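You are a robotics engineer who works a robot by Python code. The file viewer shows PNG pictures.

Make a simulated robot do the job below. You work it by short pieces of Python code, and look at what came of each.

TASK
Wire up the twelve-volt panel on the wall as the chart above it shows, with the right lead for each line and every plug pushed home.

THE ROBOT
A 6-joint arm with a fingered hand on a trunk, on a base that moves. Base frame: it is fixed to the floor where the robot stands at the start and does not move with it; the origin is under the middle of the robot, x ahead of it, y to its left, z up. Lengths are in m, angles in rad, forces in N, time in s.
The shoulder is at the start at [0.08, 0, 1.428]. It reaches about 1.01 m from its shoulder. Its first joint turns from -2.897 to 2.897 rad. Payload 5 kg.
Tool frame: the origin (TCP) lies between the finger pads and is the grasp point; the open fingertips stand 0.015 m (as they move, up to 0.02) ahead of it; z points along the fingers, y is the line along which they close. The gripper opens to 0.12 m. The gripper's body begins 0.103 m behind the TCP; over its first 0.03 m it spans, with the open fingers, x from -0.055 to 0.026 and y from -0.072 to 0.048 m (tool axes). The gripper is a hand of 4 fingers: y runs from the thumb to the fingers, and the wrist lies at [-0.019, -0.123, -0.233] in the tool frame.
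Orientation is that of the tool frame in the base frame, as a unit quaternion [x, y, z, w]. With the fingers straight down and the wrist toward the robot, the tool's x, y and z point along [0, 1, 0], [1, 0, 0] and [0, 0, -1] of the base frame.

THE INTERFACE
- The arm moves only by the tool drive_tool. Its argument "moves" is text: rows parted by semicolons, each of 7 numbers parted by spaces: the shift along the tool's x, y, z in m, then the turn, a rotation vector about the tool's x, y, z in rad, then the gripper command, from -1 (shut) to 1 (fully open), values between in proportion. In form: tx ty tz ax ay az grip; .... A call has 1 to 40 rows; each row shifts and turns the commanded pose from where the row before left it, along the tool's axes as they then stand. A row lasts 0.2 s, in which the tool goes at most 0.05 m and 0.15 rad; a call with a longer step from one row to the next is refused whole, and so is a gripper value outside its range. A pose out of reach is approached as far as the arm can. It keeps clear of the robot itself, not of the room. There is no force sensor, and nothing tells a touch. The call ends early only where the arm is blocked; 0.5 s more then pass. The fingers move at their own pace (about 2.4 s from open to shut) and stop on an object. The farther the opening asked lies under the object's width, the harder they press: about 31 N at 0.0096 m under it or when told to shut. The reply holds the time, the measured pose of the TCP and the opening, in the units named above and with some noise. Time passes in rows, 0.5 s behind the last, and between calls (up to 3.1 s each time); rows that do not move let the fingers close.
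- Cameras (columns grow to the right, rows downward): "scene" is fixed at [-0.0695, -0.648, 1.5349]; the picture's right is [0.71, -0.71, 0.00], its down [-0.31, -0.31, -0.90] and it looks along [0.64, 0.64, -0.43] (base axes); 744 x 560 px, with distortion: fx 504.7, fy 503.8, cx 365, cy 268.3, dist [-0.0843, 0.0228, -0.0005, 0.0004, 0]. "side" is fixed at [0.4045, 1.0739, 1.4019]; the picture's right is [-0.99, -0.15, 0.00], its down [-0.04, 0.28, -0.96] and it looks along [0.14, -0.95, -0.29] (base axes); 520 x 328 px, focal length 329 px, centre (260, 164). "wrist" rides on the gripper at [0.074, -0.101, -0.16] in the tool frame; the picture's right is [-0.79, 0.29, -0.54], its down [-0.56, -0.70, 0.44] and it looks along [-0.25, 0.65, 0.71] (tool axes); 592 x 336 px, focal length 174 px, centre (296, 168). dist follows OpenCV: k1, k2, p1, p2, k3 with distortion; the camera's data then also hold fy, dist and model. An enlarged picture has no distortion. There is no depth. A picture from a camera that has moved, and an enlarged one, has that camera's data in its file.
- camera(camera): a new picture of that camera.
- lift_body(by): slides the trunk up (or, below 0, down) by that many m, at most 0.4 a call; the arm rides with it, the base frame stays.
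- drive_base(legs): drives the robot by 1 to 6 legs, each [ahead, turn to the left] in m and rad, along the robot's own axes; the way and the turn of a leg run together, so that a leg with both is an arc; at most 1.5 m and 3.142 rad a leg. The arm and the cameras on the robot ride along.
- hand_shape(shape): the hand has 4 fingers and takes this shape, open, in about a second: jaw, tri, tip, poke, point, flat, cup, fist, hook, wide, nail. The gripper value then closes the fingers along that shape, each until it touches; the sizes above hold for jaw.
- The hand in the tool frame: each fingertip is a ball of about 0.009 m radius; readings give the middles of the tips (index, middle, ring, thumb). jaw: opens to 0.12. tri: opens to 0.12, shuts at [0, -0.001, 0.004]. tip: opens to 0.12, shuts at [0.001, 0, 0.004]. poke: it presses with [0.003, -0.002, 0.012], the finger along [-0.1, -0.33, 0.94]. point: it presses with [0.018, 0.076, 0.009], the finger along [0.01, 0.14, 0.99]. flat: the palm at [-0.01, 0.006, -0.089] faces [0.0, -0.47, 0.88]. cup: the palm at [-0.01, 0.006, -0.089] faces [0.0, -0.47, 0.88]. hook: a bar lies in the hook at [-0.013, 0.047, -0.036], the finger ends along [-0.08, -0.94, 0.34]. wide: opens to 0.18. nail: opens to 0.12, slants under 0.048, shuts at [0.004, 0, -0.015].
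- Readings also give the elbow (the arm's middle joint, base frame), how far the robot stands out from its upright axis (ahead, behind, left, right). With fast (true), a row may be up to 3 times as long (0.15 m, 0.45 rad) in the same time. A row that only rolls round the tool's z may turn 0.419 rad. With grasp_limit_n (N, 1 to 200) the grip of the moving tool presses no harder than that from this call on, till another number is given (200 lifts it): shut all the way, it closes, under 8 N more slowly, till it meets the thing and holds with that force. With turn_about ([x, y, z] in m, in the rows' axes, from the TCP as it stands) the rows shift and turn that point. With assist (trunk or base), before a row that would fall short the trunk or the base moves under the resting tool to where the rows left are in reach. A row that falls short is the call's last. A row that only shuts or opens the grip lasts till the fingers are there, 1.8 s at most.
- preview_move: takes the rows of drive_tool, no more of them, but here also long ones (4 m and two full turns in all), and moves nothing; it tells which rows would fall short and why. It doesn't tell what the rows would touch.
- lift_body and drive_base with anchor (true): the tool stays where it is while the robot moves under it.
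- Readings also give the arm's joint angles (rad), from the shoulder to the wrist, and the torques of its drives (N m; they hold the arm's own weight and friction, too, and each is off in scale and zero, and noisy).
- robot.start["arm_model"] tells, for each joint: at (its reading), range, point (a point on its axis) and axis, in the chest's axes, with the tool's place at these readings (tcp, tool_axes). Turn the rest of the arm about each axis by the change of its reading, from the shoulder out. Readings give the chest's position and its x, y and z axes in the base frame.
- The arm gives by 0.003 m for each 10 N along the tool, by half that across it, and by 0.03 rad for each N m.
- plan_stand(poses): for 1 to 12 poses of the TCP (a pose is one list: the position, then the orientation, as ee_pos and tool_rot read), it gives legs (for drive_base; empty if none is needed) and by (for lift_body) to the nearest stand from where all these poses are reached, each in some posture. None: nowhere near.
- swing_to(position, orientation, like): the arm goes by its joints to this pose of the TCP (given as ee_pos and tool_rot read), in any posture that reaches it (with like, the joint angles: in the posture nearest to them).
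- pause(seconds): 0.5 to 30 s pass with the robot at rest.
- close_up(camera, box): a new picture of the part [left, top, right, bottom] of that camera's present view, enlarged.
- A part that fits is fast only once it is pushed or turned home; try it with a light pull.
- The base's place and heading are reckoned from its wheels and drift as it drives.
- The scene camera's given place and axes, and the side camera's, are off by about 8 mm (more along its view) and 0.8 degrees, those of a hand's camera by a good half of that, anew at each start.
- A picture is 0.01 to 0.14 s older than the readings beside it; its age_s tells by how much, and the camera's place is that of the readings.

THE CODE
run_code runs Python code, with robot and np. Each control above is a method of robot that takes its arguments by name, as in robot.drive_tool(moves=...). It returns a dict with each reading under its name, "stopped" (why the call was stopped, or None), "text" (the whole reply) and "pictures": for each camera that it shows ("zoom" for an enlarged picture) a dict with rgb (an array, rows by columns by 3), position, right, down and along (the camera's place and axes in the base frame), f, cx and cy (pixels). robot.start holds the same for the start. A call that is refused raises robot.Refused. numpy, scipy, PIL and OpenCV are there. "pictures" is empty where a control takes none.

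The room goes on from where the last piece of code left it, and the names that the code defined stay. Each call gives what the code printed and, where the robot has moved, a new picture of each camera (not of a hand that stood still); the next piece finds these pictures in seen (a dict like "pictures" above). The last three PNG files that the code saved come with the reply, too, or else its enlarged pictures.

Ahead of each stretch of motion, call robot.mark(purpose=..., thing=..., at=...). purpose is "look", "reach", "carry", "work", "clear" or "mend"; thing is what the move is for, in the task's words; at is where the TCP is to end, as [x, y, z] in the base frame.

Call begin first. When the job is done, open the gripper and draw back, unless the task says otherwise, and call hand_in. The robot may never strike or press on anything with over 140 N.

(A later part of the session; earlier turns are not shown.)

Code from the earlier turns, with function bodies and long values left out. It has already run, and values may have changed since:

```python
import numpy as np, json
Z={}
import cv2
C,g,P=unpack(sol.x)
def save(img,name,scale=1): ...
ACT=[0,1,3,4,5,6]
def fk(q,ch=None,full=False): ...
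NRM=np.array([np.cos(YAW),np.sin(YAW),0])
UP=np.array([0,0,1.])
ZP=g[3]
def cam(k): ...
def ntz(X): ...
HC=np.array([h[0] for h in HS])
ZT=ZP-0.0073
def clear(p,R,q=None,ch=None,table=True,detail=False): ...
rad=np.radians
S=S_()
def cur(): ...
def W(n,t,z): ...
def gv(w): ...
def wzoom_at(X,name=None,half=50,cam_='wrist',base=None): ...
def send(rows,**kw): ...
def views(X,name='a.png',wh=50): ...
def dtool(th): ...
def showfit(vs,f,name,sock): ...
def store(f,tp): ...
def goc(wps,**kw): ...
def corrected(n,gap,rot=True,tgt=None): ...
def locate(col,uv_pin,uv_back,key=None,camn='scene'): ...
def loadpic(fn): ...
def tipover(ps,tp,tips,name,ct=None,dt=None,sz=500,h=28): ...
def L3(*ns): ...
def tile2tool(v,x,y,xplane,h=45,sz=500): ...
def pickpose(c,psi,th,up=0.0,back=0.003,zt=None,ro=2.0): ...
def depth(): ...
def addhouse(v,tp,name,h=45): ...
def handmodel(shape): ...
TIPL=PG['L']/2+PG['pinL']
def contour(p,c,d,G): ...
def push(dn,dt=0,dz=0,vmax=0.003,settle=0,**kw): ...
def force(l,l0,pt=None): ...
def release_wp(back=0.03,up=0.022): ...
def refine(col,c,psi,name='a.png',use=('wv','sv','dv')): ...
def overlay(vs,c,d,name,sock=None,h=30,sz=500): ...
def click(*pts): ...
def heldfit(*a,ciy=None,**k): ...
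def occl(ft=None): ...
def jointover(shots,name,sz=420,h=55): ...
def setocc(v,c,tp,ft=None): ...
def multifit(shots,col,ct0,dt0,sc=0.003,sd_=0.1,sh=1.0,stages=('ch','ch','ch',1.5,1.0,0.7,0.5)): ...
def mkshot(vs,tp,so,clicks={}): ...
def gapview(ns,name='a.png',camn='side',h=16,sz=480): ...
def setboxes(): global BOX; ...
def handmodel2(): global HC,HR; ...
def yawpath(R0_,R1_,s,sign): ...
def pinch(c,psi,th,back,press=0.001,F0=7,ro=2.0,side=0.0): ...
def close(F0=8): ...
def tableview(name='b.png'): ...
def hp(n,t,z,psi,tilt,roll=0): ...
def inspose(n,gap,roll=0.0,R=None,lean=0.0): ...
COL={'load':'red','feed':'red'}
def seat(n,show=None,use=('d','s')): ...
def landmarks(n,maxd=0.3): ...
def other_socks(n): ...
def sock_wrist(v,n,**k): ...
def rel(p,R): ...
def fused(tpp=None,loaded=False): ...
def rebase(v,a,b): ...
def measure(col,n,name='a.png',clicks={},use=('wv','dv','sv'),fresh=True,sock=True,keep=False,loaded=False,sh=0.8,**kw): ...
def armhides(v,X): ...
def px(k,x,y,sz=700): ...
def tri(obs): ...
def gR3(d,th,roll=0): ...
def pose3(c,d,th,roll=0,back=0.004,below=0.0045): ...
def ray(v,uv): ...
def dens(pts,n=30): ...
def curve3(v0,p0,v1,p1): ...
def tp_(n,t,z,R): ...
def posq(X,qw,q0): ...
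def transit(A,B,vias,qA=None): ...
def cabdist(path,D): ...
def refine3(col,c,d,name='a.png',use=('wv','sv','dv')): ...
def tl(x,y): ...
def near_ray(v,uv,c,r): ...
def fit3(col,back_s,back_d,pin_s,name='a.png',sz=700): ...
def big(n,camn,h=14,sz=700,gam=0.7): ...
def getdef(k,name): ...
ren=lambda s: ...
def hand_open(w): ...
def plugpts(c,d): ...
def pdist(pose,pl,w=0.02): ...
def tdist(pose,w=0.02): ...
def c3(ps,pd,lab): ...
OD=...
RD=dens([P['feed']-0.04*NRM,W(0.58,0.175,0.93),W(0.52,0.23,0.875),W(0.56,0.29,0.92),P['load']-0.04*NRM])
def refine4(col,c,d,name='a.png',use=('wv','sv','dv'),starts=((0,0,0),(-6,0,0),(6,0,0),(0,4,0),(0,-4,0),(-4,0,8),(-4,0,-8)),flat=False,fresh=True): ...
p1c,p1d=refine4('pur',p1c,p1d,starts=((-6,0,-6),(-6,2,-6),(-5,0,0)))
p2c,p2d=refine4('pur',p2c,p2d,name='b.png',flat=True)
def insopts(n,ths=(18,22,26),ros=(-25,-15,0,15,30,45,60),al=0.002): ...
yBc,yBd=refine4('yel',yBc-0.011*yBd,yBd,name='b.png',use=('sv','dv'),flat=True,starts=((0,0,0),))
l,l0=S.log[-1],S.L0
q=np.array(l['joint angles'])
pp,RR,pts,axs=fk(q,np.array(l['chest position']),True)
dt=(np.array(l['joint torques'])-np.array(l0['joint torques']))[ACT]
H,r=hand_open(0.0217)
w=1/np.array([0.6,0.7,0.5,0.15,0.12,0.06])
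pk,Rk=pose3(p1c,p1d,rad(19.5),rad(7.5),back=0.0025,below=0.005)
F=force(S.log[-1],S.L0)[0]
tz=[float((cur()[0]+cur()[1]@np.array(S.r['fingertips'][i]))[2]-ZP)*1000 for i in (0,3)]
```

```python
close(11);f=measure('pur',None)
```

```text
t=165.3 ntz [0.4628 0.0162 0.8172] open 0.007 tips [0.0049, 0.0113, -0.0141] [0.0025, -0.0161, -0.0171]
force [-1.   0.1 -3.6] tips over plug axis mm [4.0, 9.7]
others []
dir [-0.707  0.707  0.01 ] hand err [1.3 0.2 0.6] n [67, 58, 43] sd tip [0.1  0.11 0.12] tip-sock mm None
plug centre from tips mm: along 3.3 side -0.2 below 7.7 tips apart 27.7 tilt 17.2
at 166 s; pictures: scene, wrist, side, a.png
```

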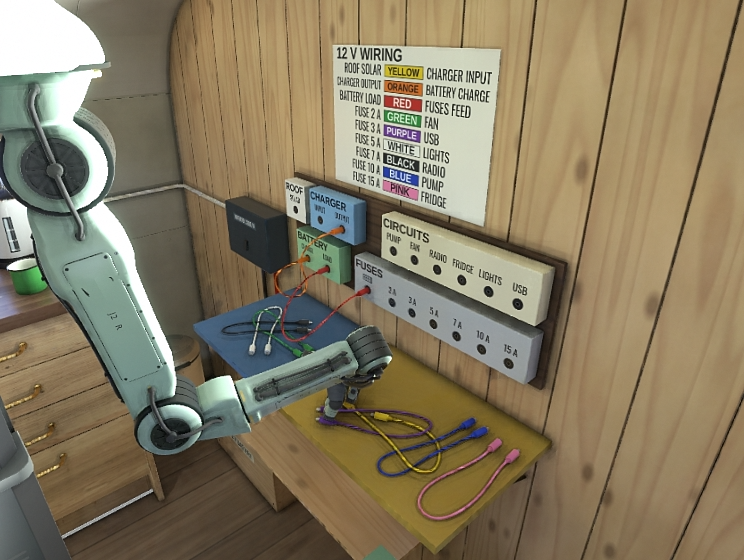

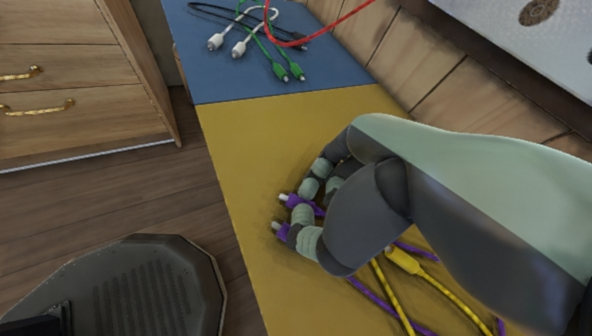

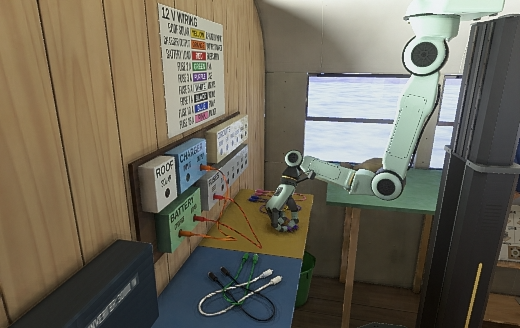

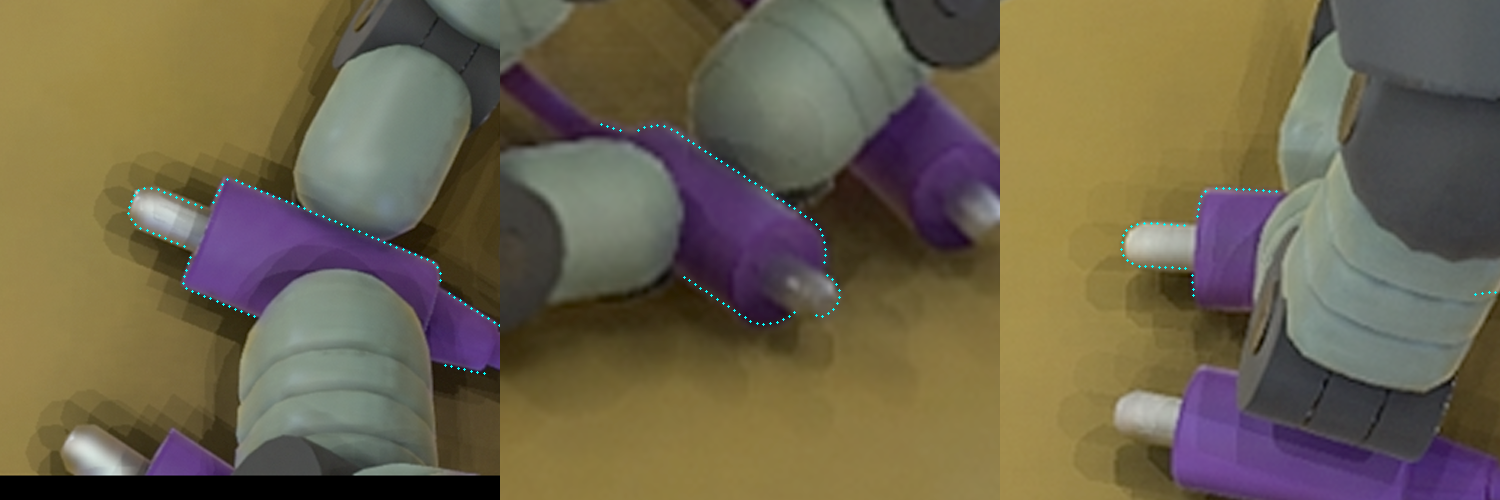

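```python
S.th=rad(17)
tgt=inspose('f3',0.016,roll=rad(-14))
print(clear(*inspose('f3',-0.0097,roll=rad(-14)),detail=True))
p,R=S.cmd;up1=(p+0.018*UP,R)
wps=[up1]+transit(up1,tgt,[(0.48,0.035,0.90,0.2),(0.53,0.035,0.96,0.55),(0.60,0.012,0.99,0.9)])+[tgt]
path=goc(wps,dry=True,vmax=0.03,wmax=0.13)
for p,R in path[::3]:
    d=R@S.dt;print(ntz(p+R@S.ct).round(3),np.degrees(np.arctan2(d[1],d[0])).round(),np.degrees(np.arcsin(d[2])).round(),end=' | ')
print(min(cabdist(path,RD)),min(cabdist(path,OD)))
robot.mark(purpose='carry',thing='purple lead, first plug to the 3 A fuse socket',at=[float(x) for x in tgt[0]])
goc(wps,vmax=0.03,wmax=0.13,grasp_limit_n=13)
f=measure('pur','f3')
```

```text
(np.float64(0.00941953704545013), (np.int64(27), np.int64(0)))
rows 22 max joint step 0.16 limit margin 0.18 clearance 0.015 (row,sphere,box (0, 27, 6)) q_end [-0.26  0.37  0.    1.59 -0.98 -1.82  1.64]
[0.461 0.015 0.835] 131.0 0.0 | [0.47  0.031 0.881] 117.0 -5.0 | [0.487 0.036 0.914] 96.0 -11.0 | [0.512 0.037 0.941] 74.0 -15.0 | [0.538 0.037 0.959] 52.0 -15.0 | [0.567 0.027 0.973] 30.0 -11.0 | [0.604 0.014 0.982] 9.0 -4.0 | [ 0.653 -0.001  0.985] -4.0 -0.0 | 0.086 0.054
rows 22 max joint step 0.16 limit margin 0.18 clearance 0.015 (row,sphere,box (0, 27, 6)) q_end [-0.26  0.37  0.    1.59 -0.98 -1.82  1.64]
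t=170.7 ntz [ 0.6484 -0.006   0.9764] open 0.0047 err mm [-2.7 -0.5 -0.7] rot [2. 1. 6.] tips [0.0049, 0.0113, -0.0141] [0.0033, -0.0148, -0.0165]
socket in wrist view (array([5.5, 5.7]), 0.33) others []
dir [ 1.     0.011 -0.005] hand err [ 1.1 -0.1  0.8] n [48, 46, 8] sd tip [0.16 0.39 0.22] tip-sock mm [-15.7  -1.2  -0.4]
plug centre from tips mm: along 3.9 side -0.5 below 8.4 tips apart 26.3 tilt 17.4
at 171 s; pictures: scene, wrist, side, a.png
```

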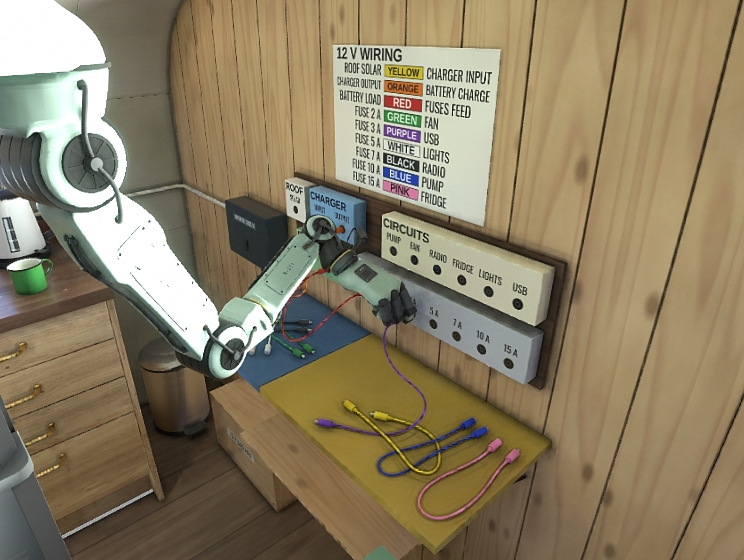

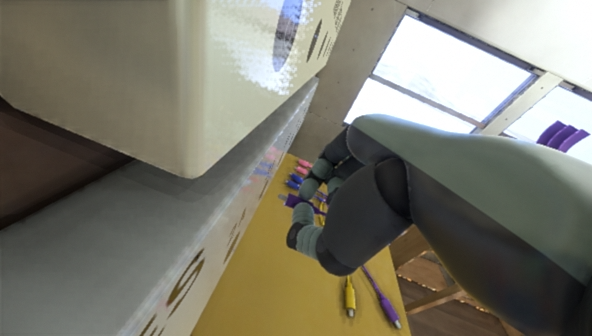

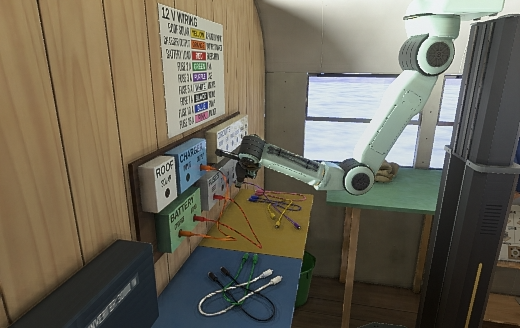

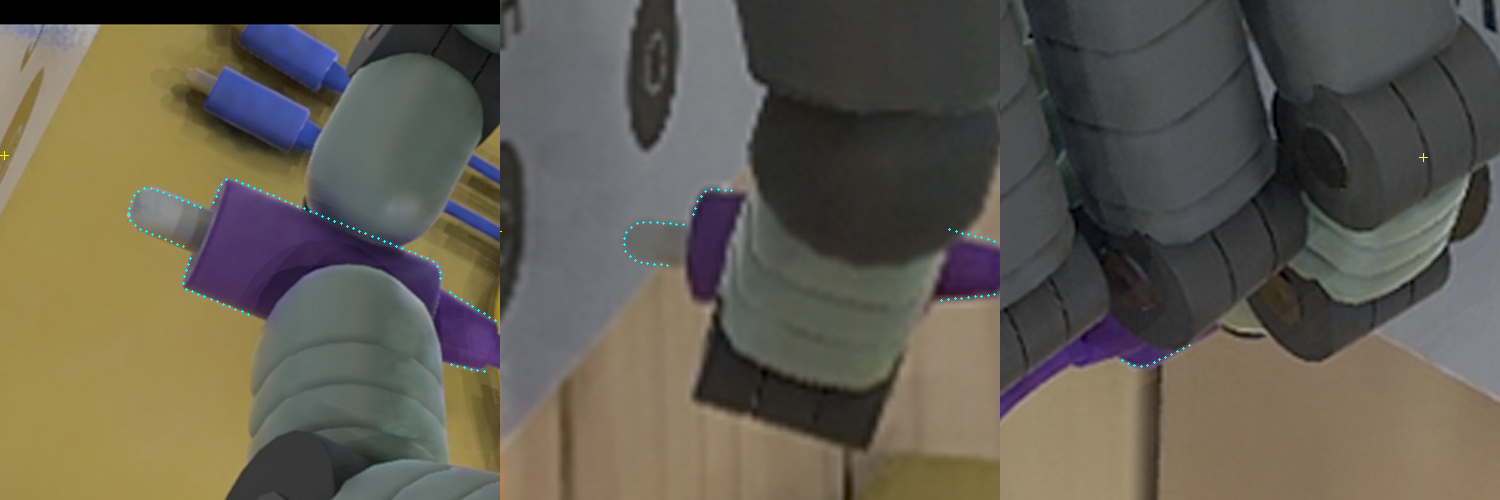

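```python
tg=corrected('f3',0.002);print(clear(tg[0]+0.0117*NRM,tg[1],detail=True),ntz(tg[0]+tg[1]@HC[3]))
robot.mark(purpose='work',thing='purple lead, first plug into the 3 A fuse socket',at=[float(x) for x in tg[0]+0.012*NRM])
goc([tg],vmax=0.008,ramp=2)
f=measure('pur','f3',keep=True)
```

```text
(np.float64(0.009852739060490067), (np.int64(22), np.int64(0))) [0.6901 0.1498 1.1314]
rows 3 max joint step 0.03 limit margin 0.18 clearance 0.022 (row,sphere,box (2, 22, 0)) q_end [-0.25  0.41  0.    1.54 -0.98 -1.82  1.66]
t=171.7 ntz [ 0.6632 -0.0049  0.9761] open 0.0047 err mm [-1.6 -0.9 -1.3] rot [2. 4. 1.] tips [0.0049, 0.0113, -0.0141] [0.0033, -0.0148, -0.0165]
socket in wrist view None others []
dir [ 1.    -0.013 -0.003] hand err [ 1.2 -0.5  0.6] n [52, 44, 8, 57, 39, 9] sd tip [0.19 0.38 0.23] tip-sock mm [-1.2 -0.7 -0.8]
plug centre from tips mm: along 3.9 side -0.7 below 8.4 tips apart 26.3 tilt 17.5
at 172 s; pictures: scene, wrist, side, a.png
```

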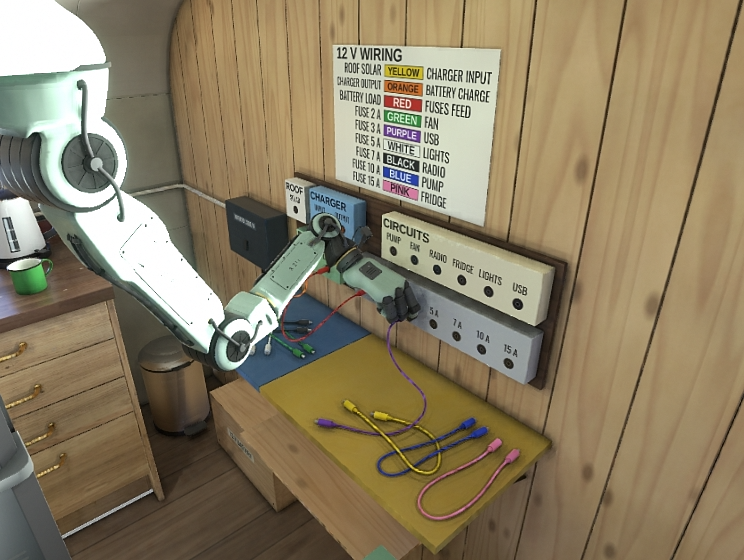

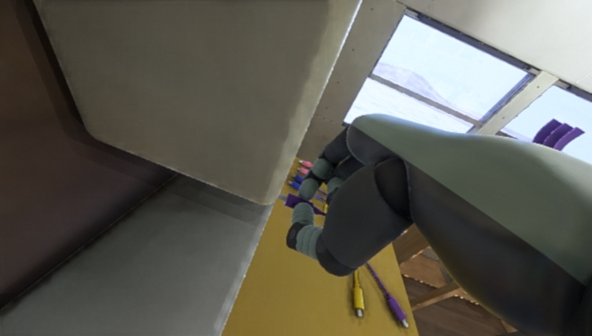

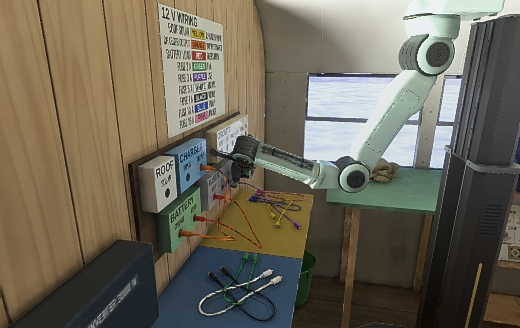

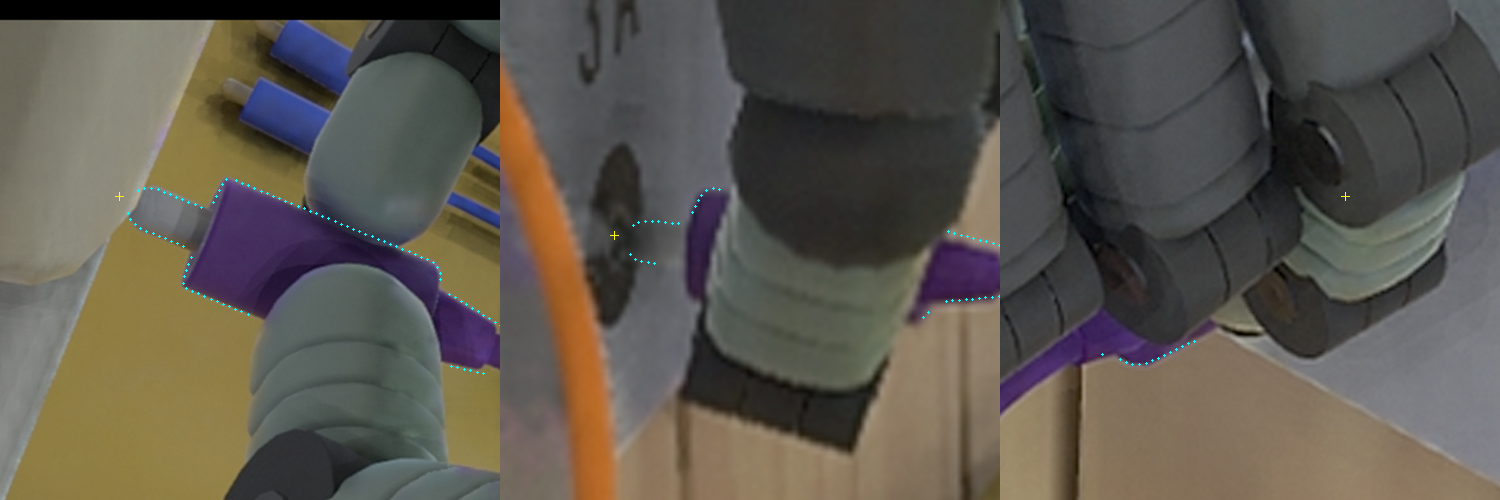

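```python
def start(n,col,dn=0.0052,lim=17,use=('wv','dv','sv'),dt=None,dz=None):
    e=ntz(S.f['c']+TIPL*S.f['d']-P[n]);S.L0=S.log[-1];p,R=S.cmd
    dt=-e[1] if dt is None else dt;dz=-e[2] if dz is None else dz
    goc([(p+W(max(0.0002,-e[0]-0.001),dt,dz),R),(p+W(-e[0]+dn,dt,dz),R)],vmax=0.003,ramp=1,settle=0,force=True,grasp_limit_n=lim)
    print('force',force(S.log[-1],S.L0)[0]);COL[n]=col
    return measure(col,n,loaded=True,sock=False,use=use)
f=start('f3','pur')
```

```text
rows 3 max joint step 0.01 limit margin 0.19 clearance 0.015 (row,sphere,box (2, 22, 0)) q_end [-0.25  0.42  0.    1.51 -0.98 -1.81  1.67]
t=172.7 ntz [ 0.6684 -0.0033  0.9779] open 0.004 err mm [-2.8 -0.  -0.2] rot [ 2.  2. -1.] tips [0.0049, 0.0113, -0.0141] [0.0028, -0.014, -0.0169]
force [4.  1.1 0.3]
others []
dir [ 0.998  0.047 -0.03 ] hand err [ 0.4 -0.9  0.9] n [24, 27, 11] sd tip [0.23 0.86 0.46] tip-sock mm [2.8 2.  0.1]
plug centre from tips mm: along 4.4 side -1.7 below 9.1 tips apart 25.5 tilt 18.2
at 173 s; pictures: scene, wrist, side, a.png
```

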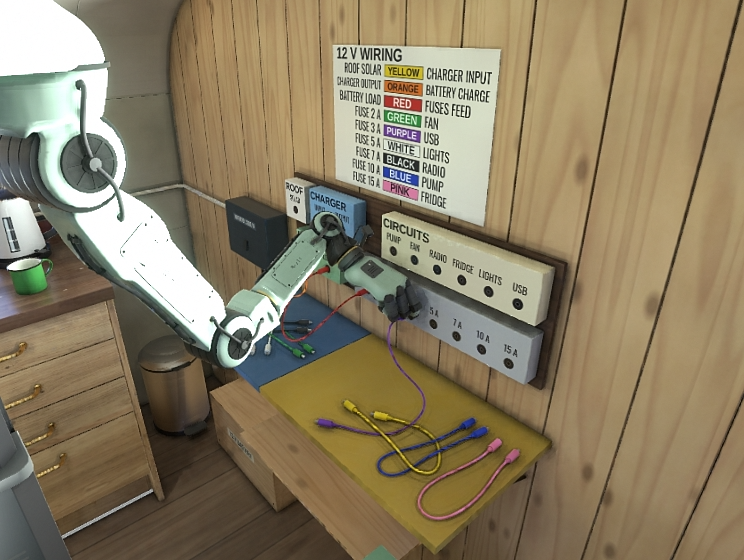

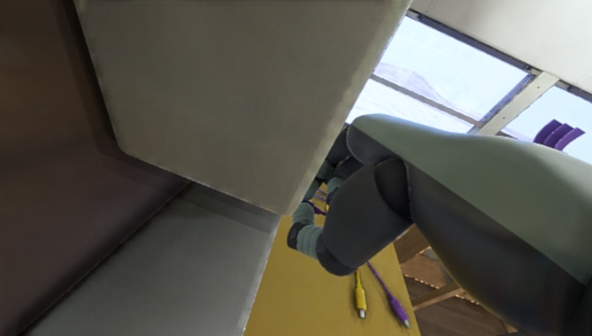

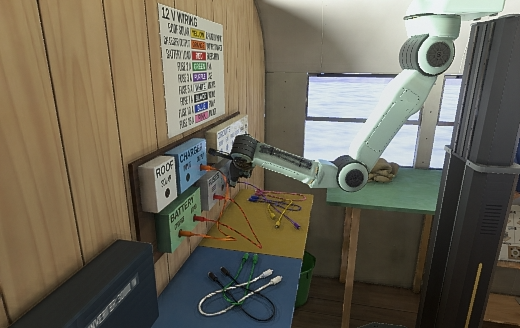

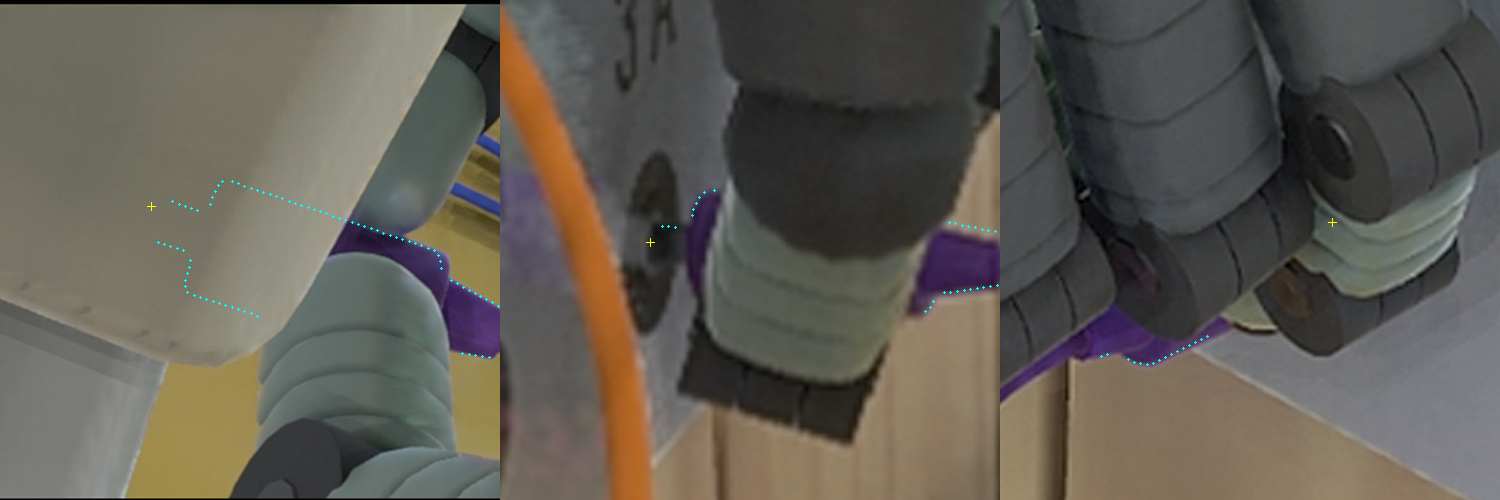

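```python
push(0.0125,dz=-0.0003,vmax=0.003)
print(force(S.log[-1],S.L0))
save(np.hstack([big('f3','side'),big('f3','scene',h=25)]),'a.png')
```

```text
rows 5 max joint step 0.03 limit margin 0.20 clearance 0.003 (row,sphere,box (4, 22, 0)) q_end [-0.24  0.45  0.    1.46 -0.97 -1.79  1.68]
t=174.1 ntz [ 0.6775 -0.0035  0.9776] open 0.0032 err mm [-6.2 -0.2 -0.2] rot [ 1.  1. -5.] tips [0.0051, 0.0108, -0.0131] [0.0013, -0.0137, -0.0171]
(array([13.7,  0.7, -1.4]), array([-0.35, -0.39, -0.12,  0.02, -0.04,  0.12]))
at 174 s; pictures: scene, wrist, side, a.png
```

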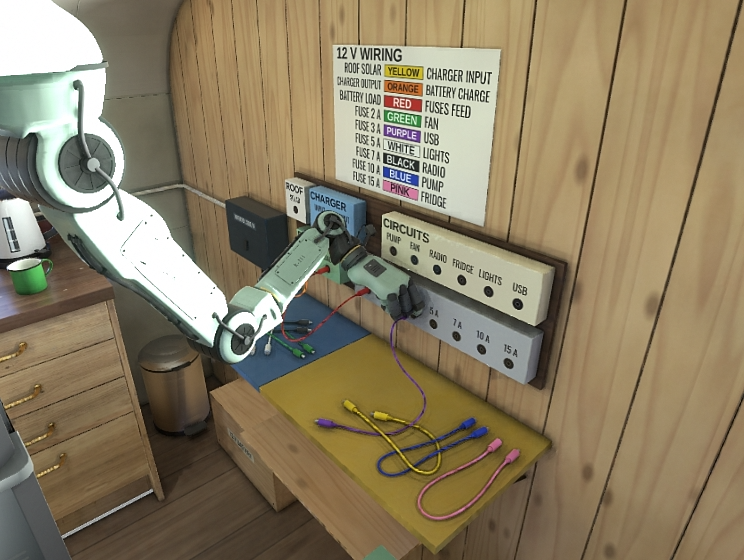

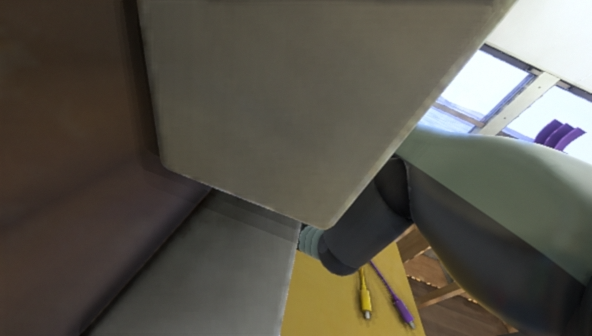

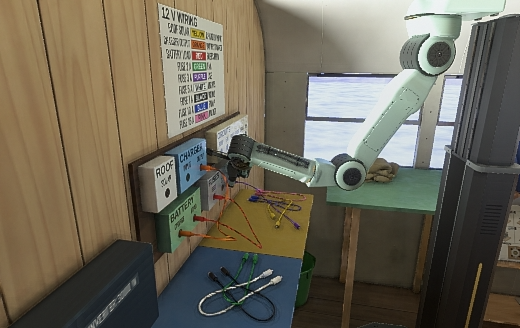

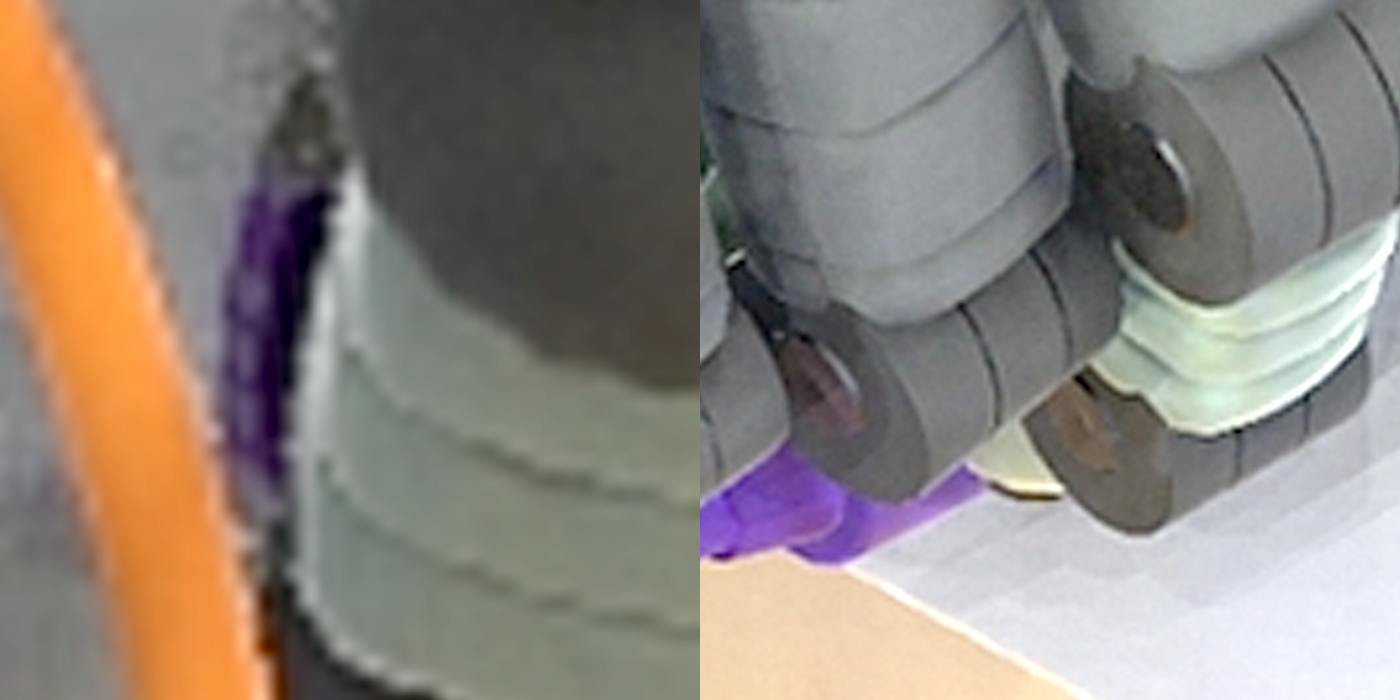

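```python
robot.mark(purpose='work',thing='purple lead, light pull on the plug in the 3 A socket',at=[float(x) for x in S.cmd[0]-0.009*NRM])
push(-0.009,vmax=0.004)
print(force(S.log[-1],S.L0))
save(np.hstack([big('f3','side'),big('f3','scene',h=25)]),'a.png')
c0=W(0.54,-0.10,0.85)
wzoom_at(c0,'dv',half=43,cam_='side');wzoom_at(c0,'sv',half=75,cam_='scene')
save(np.hstack([cv2.resize(Z['sv']['rgb'],(700,700)),cv2.resize(Z['dv']['rgb'],(700,700))]),'b.png')
```

```text
rows 3 max joint step 0.01 limit margin 0.20 clearance 0.006 (row,sphere,box (0, 22, 0)) q_end [-0.25  0.43  0.    1.5  -0.97 -1.8   1.67]
t=175.2 ntz [ 0.6737 -0.0026  0.9771] open 0.0032 err mm [-1.1  0.6 -0.8] rot [ 2. -0. -0.] tips [0.0068, 0.0112, -0.0131] [0.0037, -0.0139, -0.0174]
(array([-1.9,  2.6, -0.6]), array([-0.19, -1.05,  0.53,  0.  ,  0.02,  0.04]))
at 175 s; pictures: scene, wrist, side, a.png, b.png
```

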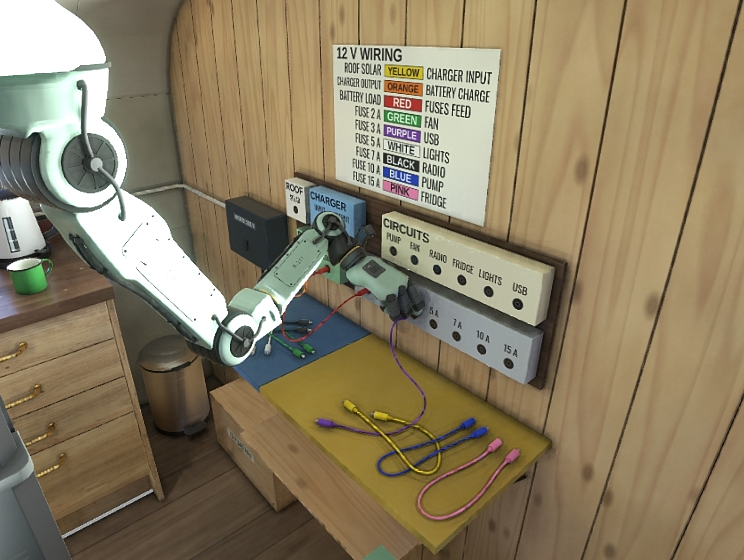

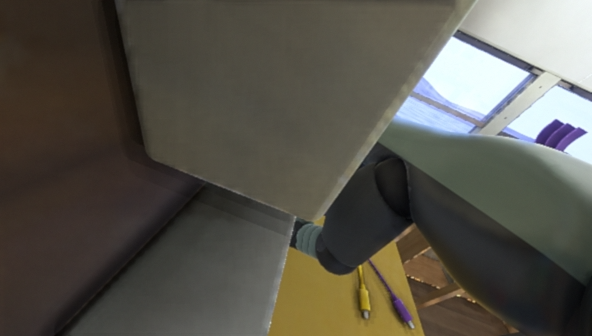

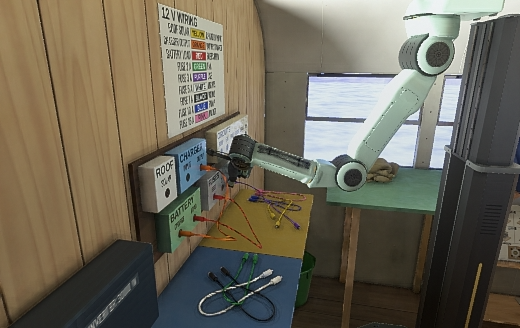

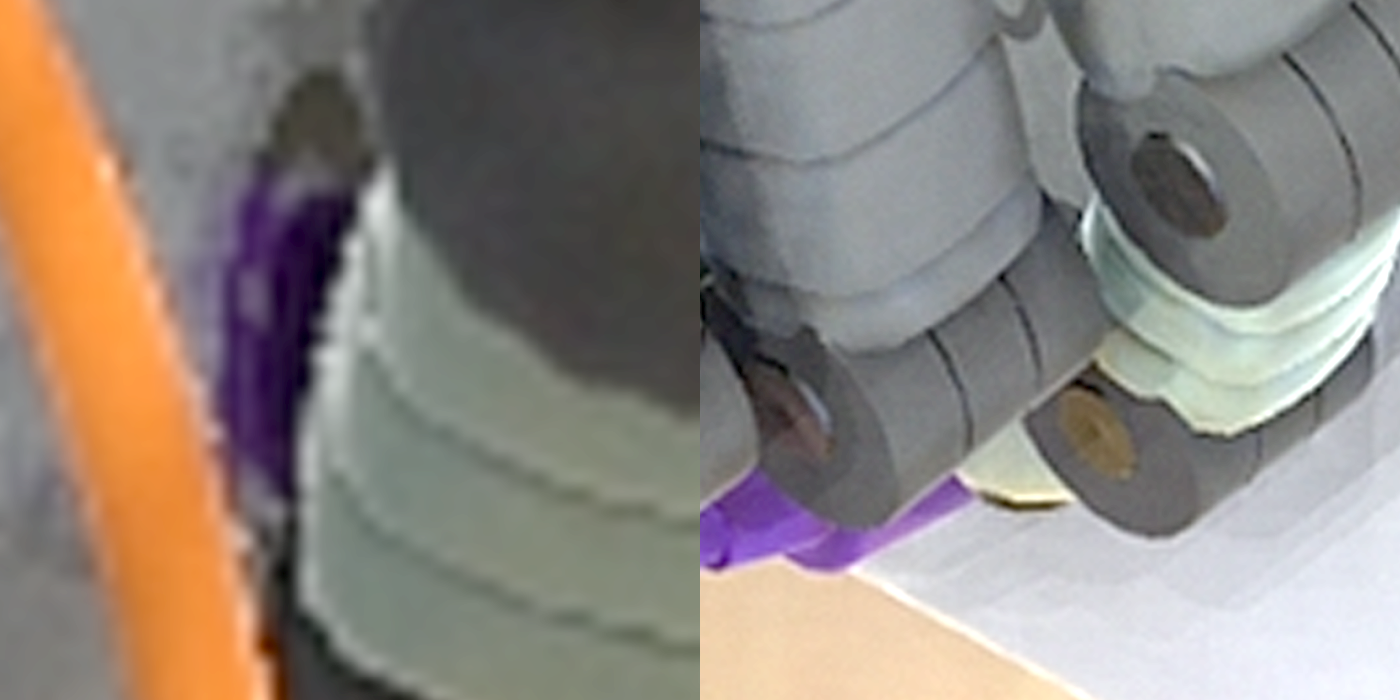

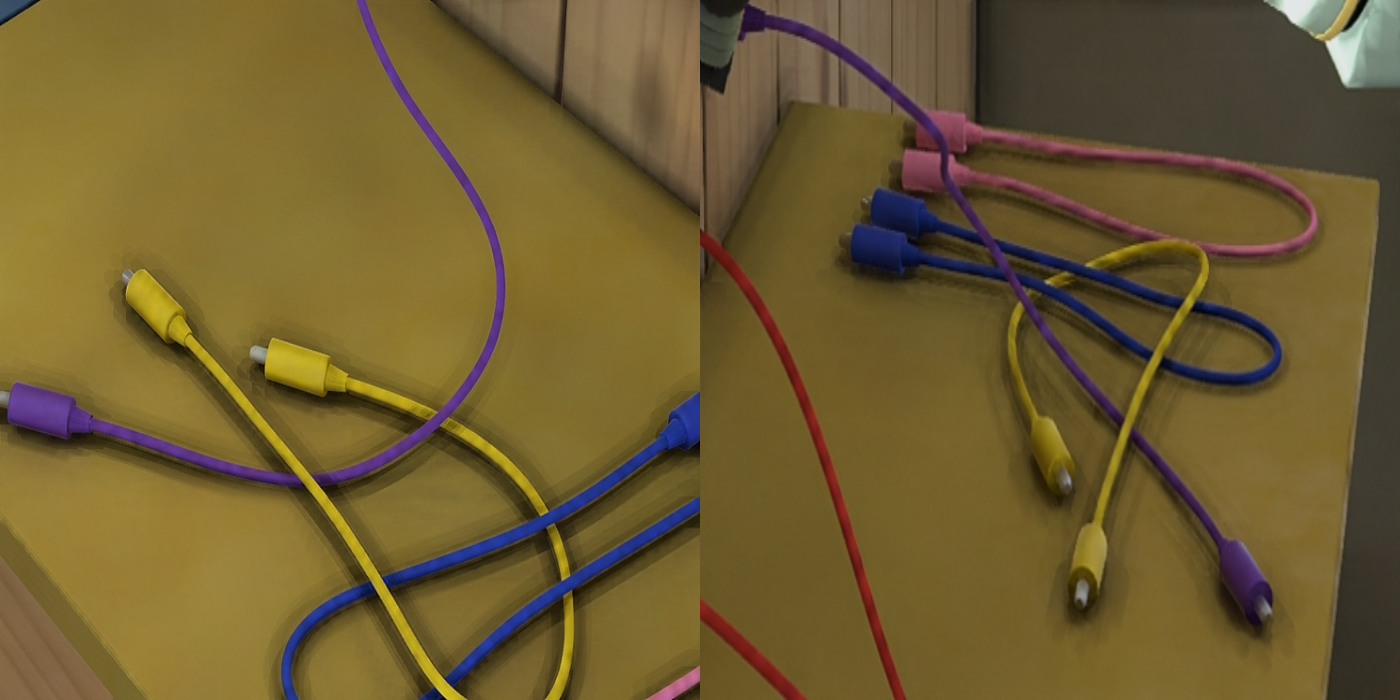

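```python
push(-0.003,dt=-0.0006,vmax=0.004)
print(force(S.log[-1],S.L0))
save(np.hstack([big('f3','side'),big('f3','scene',h=25)]),'b.png')
yBc,yBd=fit3('yel',(172,318),(1090,540),(128,274))
vs=[cam('sv'),cam('dv')]
PU=c3([(365,5),(395,75),(440,145),(485,215),(502,290),(480,370),(440,420),(380,462),(310,481),(220,468)],[(770,20),(830,45),(900,100),(940,140),(946,175),(975,225),(1020,290),(1070,365),(1130,430),(1190,500),(1225,540)],'pur')
PUD=dens([P['f3']-0.04*NRM]+PU)
```

```text
rows 1 max joint step 0.01 limit margin 0.20 clearance 0.015 (row,sphere,box (0, 22, 0)) q_end [-0.25  0.42  0.    1.51 -0.98 -1.81  1.66]
t=175.8 ntz [ 0.6725 -0.0023  0.9761] open 0.0031 err mm [ 0.8  1.6 -1.7] rot [4. 4. 3.] tips [0.005, 0.0101, -0.0131] [0.0049, -0.0138, -0.0159]
(array([-6.6,  0.4,  0.1]), array([ 0.1 ,  0.07,  0.07,  0.01, -0.  , -0.01]))
[ 0.5057 -0.0069  0.8268] heading 85.9 pitch -0.8 [102, 43]
pur [([0.594, -0.052, 0.938], np.float64(0.2)), ([0.591, -0.076, 0.923], np.float64(0.1)), ([0.595, -0.101, 0.906], np.float64(0.1)), ([0.598, -0.126, 0.89], np.float64(0.3)), ([0.592, -0.144, 0.873], np.float64(0.3)), ([0.573, -0.149, 0.853], np.float64(0.0)), ([0.554, -0.144, 0.839], np.float64(0.4)), ([0.53, -0.131, 0.827], np.float64(0.4)), ([0.505, -0.113, 0.822], np.float64(0.5)), ([0.479, -0.083, 0.822], np.float64(0.1))]
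at 176 s; pictures: scene, wrist, side, b.png, a.png
```

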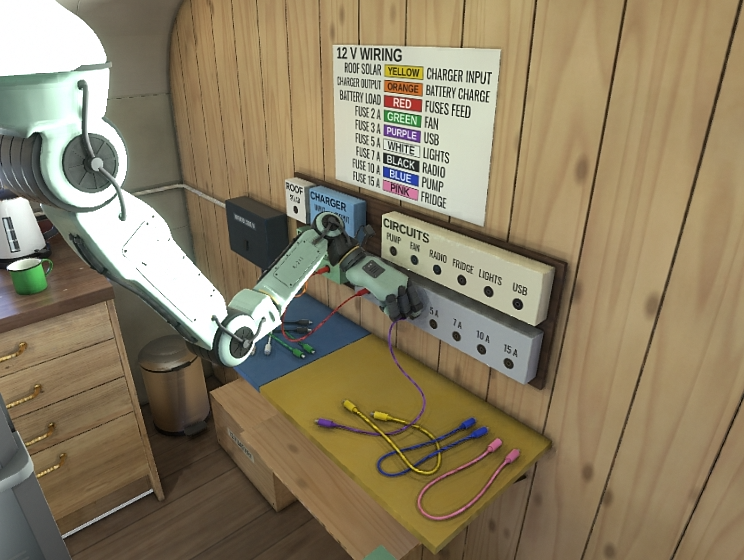

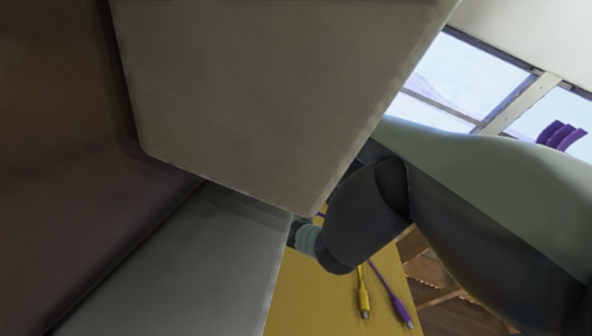

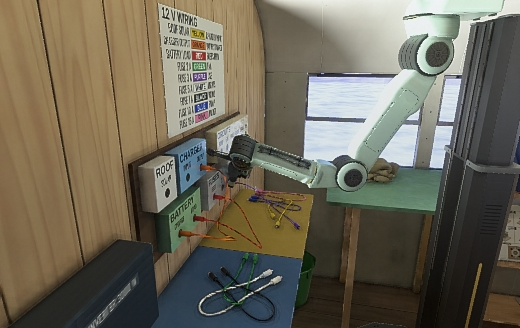

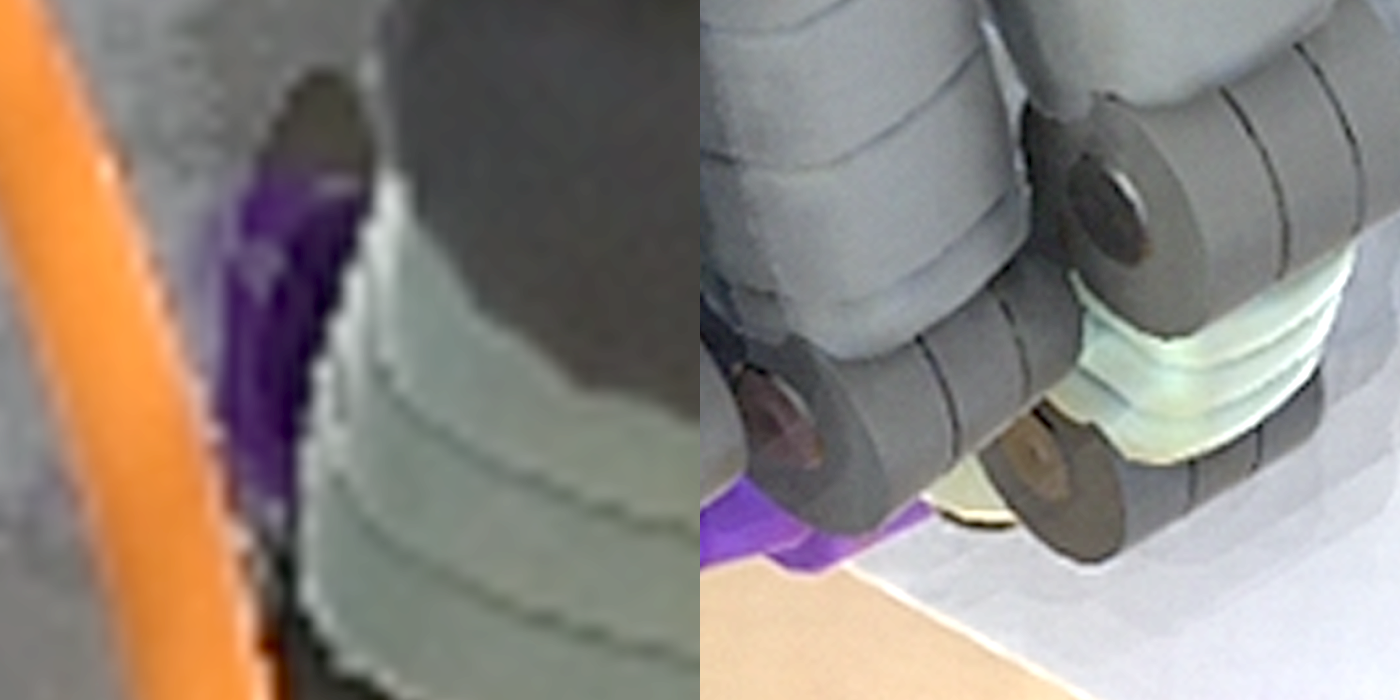

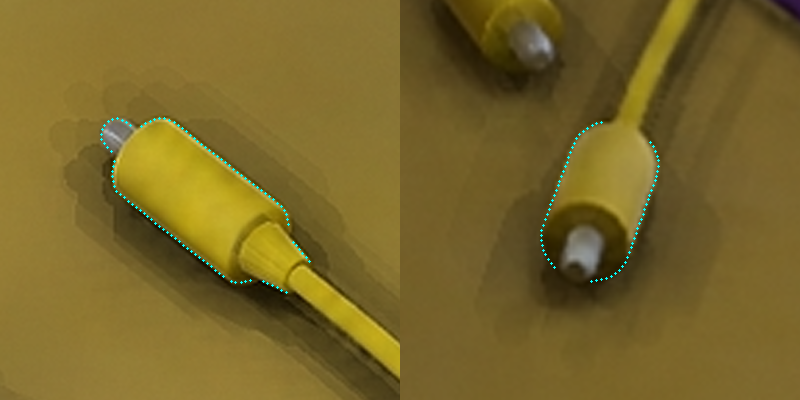

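```python
yAc,yAd=fit3('yel',(328,377),(1045,432),(258,353),name='b.png')
for th in (18,22,26):
    ps=pose3(yBc,yBd,rad(th),rad(-2),back=0.004,below=0.0045);print(th,pdist(ps,(yAc,yAd)),pdist(ps,(p2c,p2d)),tdist(ps))
insopts('solar',ths=(12,18,24),ros=(15,30,45,60,75));insopts('cin',ths=(12,18,24),ros=(30,45,60,75,90))
pk,Rk=pickpose(yBc,np.arctan2(yBd[1],yBd[0]),rad(20),back=0.004)
pre=(pk+0.022*UP,Rk);rw=release_wp(back=0.025,up=0.028)
wps=rw+transit(rw[-1],pre,[(0.59,0.03,1.02,0.2),(0.52,0.03,0.96,0.6),(0.503,0.0,0.89,0.95)])+[pre]
path=goc(wps,dry=True,vmax=0.04,wmax=0.13);print(cabdist(path,PUD),min(cabdist(path,RD)))
```

```text
[ 0.5346 -0.0739  0.8266] heading 113.6 pitch -1.1 [125, 59]
18 (4.3, 30) (-1.0, 22) (2.9, 36)
22 (0.9, 30) (-1.4, 22) (2.8, 36)
26 (-2.5, 30) (-1.8, 22) (2.8, 36)
solar 12  | 15: 7(27,3) | 30: - | 45: 7(27,3) | 60: 7(27,3) | 75: 7(27,3)
solar 18  | 15: 8(27,3) | 30: 8(27,3) | 45: 8(27,3) | 60: 8(27,3) | 75: 8(27,3)
solar 24  | 15: 8(27,3) | 30: 8(27,3) | 45: 8(27,3) | 60: 8(27,3) | 75: 8(27,3)
cin 12  | 30: - | 45: - | 60: - | 75: -17(8,10) | 90: -12(7,10)
cin 18  | 30: - | 45: - | 60: -7(23,11) | 75: -14(8,11) | 90: -11(7,11)
cin 24  | 30: - | 45: - | 60: -6(8,11) | 75: -10(8,11) | 90: -5(7,11)
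rows 17 max joint step 0.23 limit margin 0.12 clearance 0.021 (row,sphere,box (0, 22, 0)) q_end [ 0.42 -0.16  0.    1.91  0.53 -1.21 -0.29]
[0.025, 0.042, 0.043, 0.046, 0.052, 0.059, 0.064, 0.067, 0.067, 0.064, 0.062, 0.061, 0.058, 0.054, 0.049, 0.041, 0.039] 0.085
at 176 s; pictures: b.png
```

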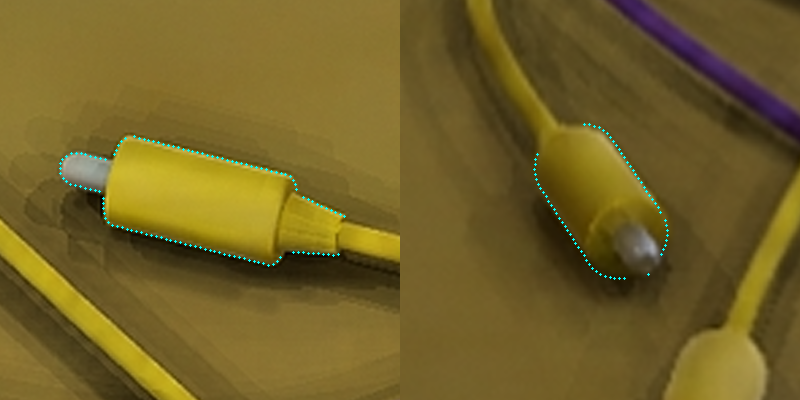

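```python
robot.mark(purpose='clear',thing='purple lead, plug in the 3 A socket',at=[float(x) for x in rw[-1][0]])
send([f'0 0 0 0 0 0 {gv(0.02):.4f}'])
robot.mark(purpose='reach',thing='yellow lead, first plug',at=[float(x) for x in pk])
goc(wps,vmax=0.04,wmax=0.13)
S.used.add('f3');setboxes();print(seat('f3'))
gapview(['f3'],name='b.png')
yBc,yBd=refine4('yel',yBc,yBd,flat=True,starts=((0,0,0),))
```

```text
rows 17 max joint step 0.23 limit margin 0.12 clearance 0.021 (row,sphere,box (0, 22, 0)) q_end [ 0.43 -0.15  0.    1.91  0.53 -1.21 -0.3 ]
t=181.4 ntz [ 0.5065 -0.0089  0.8349] open 0.021 err mm [ 0.   0.2 -0.3] rot [ 0. -3.  1.] tips [0.0039, 0.0203, -0.0149] [0.0033, -0.0204, -0.017]
(np.float64(-0.17), array([ 0.998, -0.021,  0.065]), [100, 92])
at [ 0.5058 -0.0064  0.8266] moved [ 0.1  0.5 -0.2] heading 86.9 pitch 0.4 n [80, 65, 41] wrist offs [0.3 0.2]
at 181 s; pictures: scene, wrist, side, b.png, a.png
```

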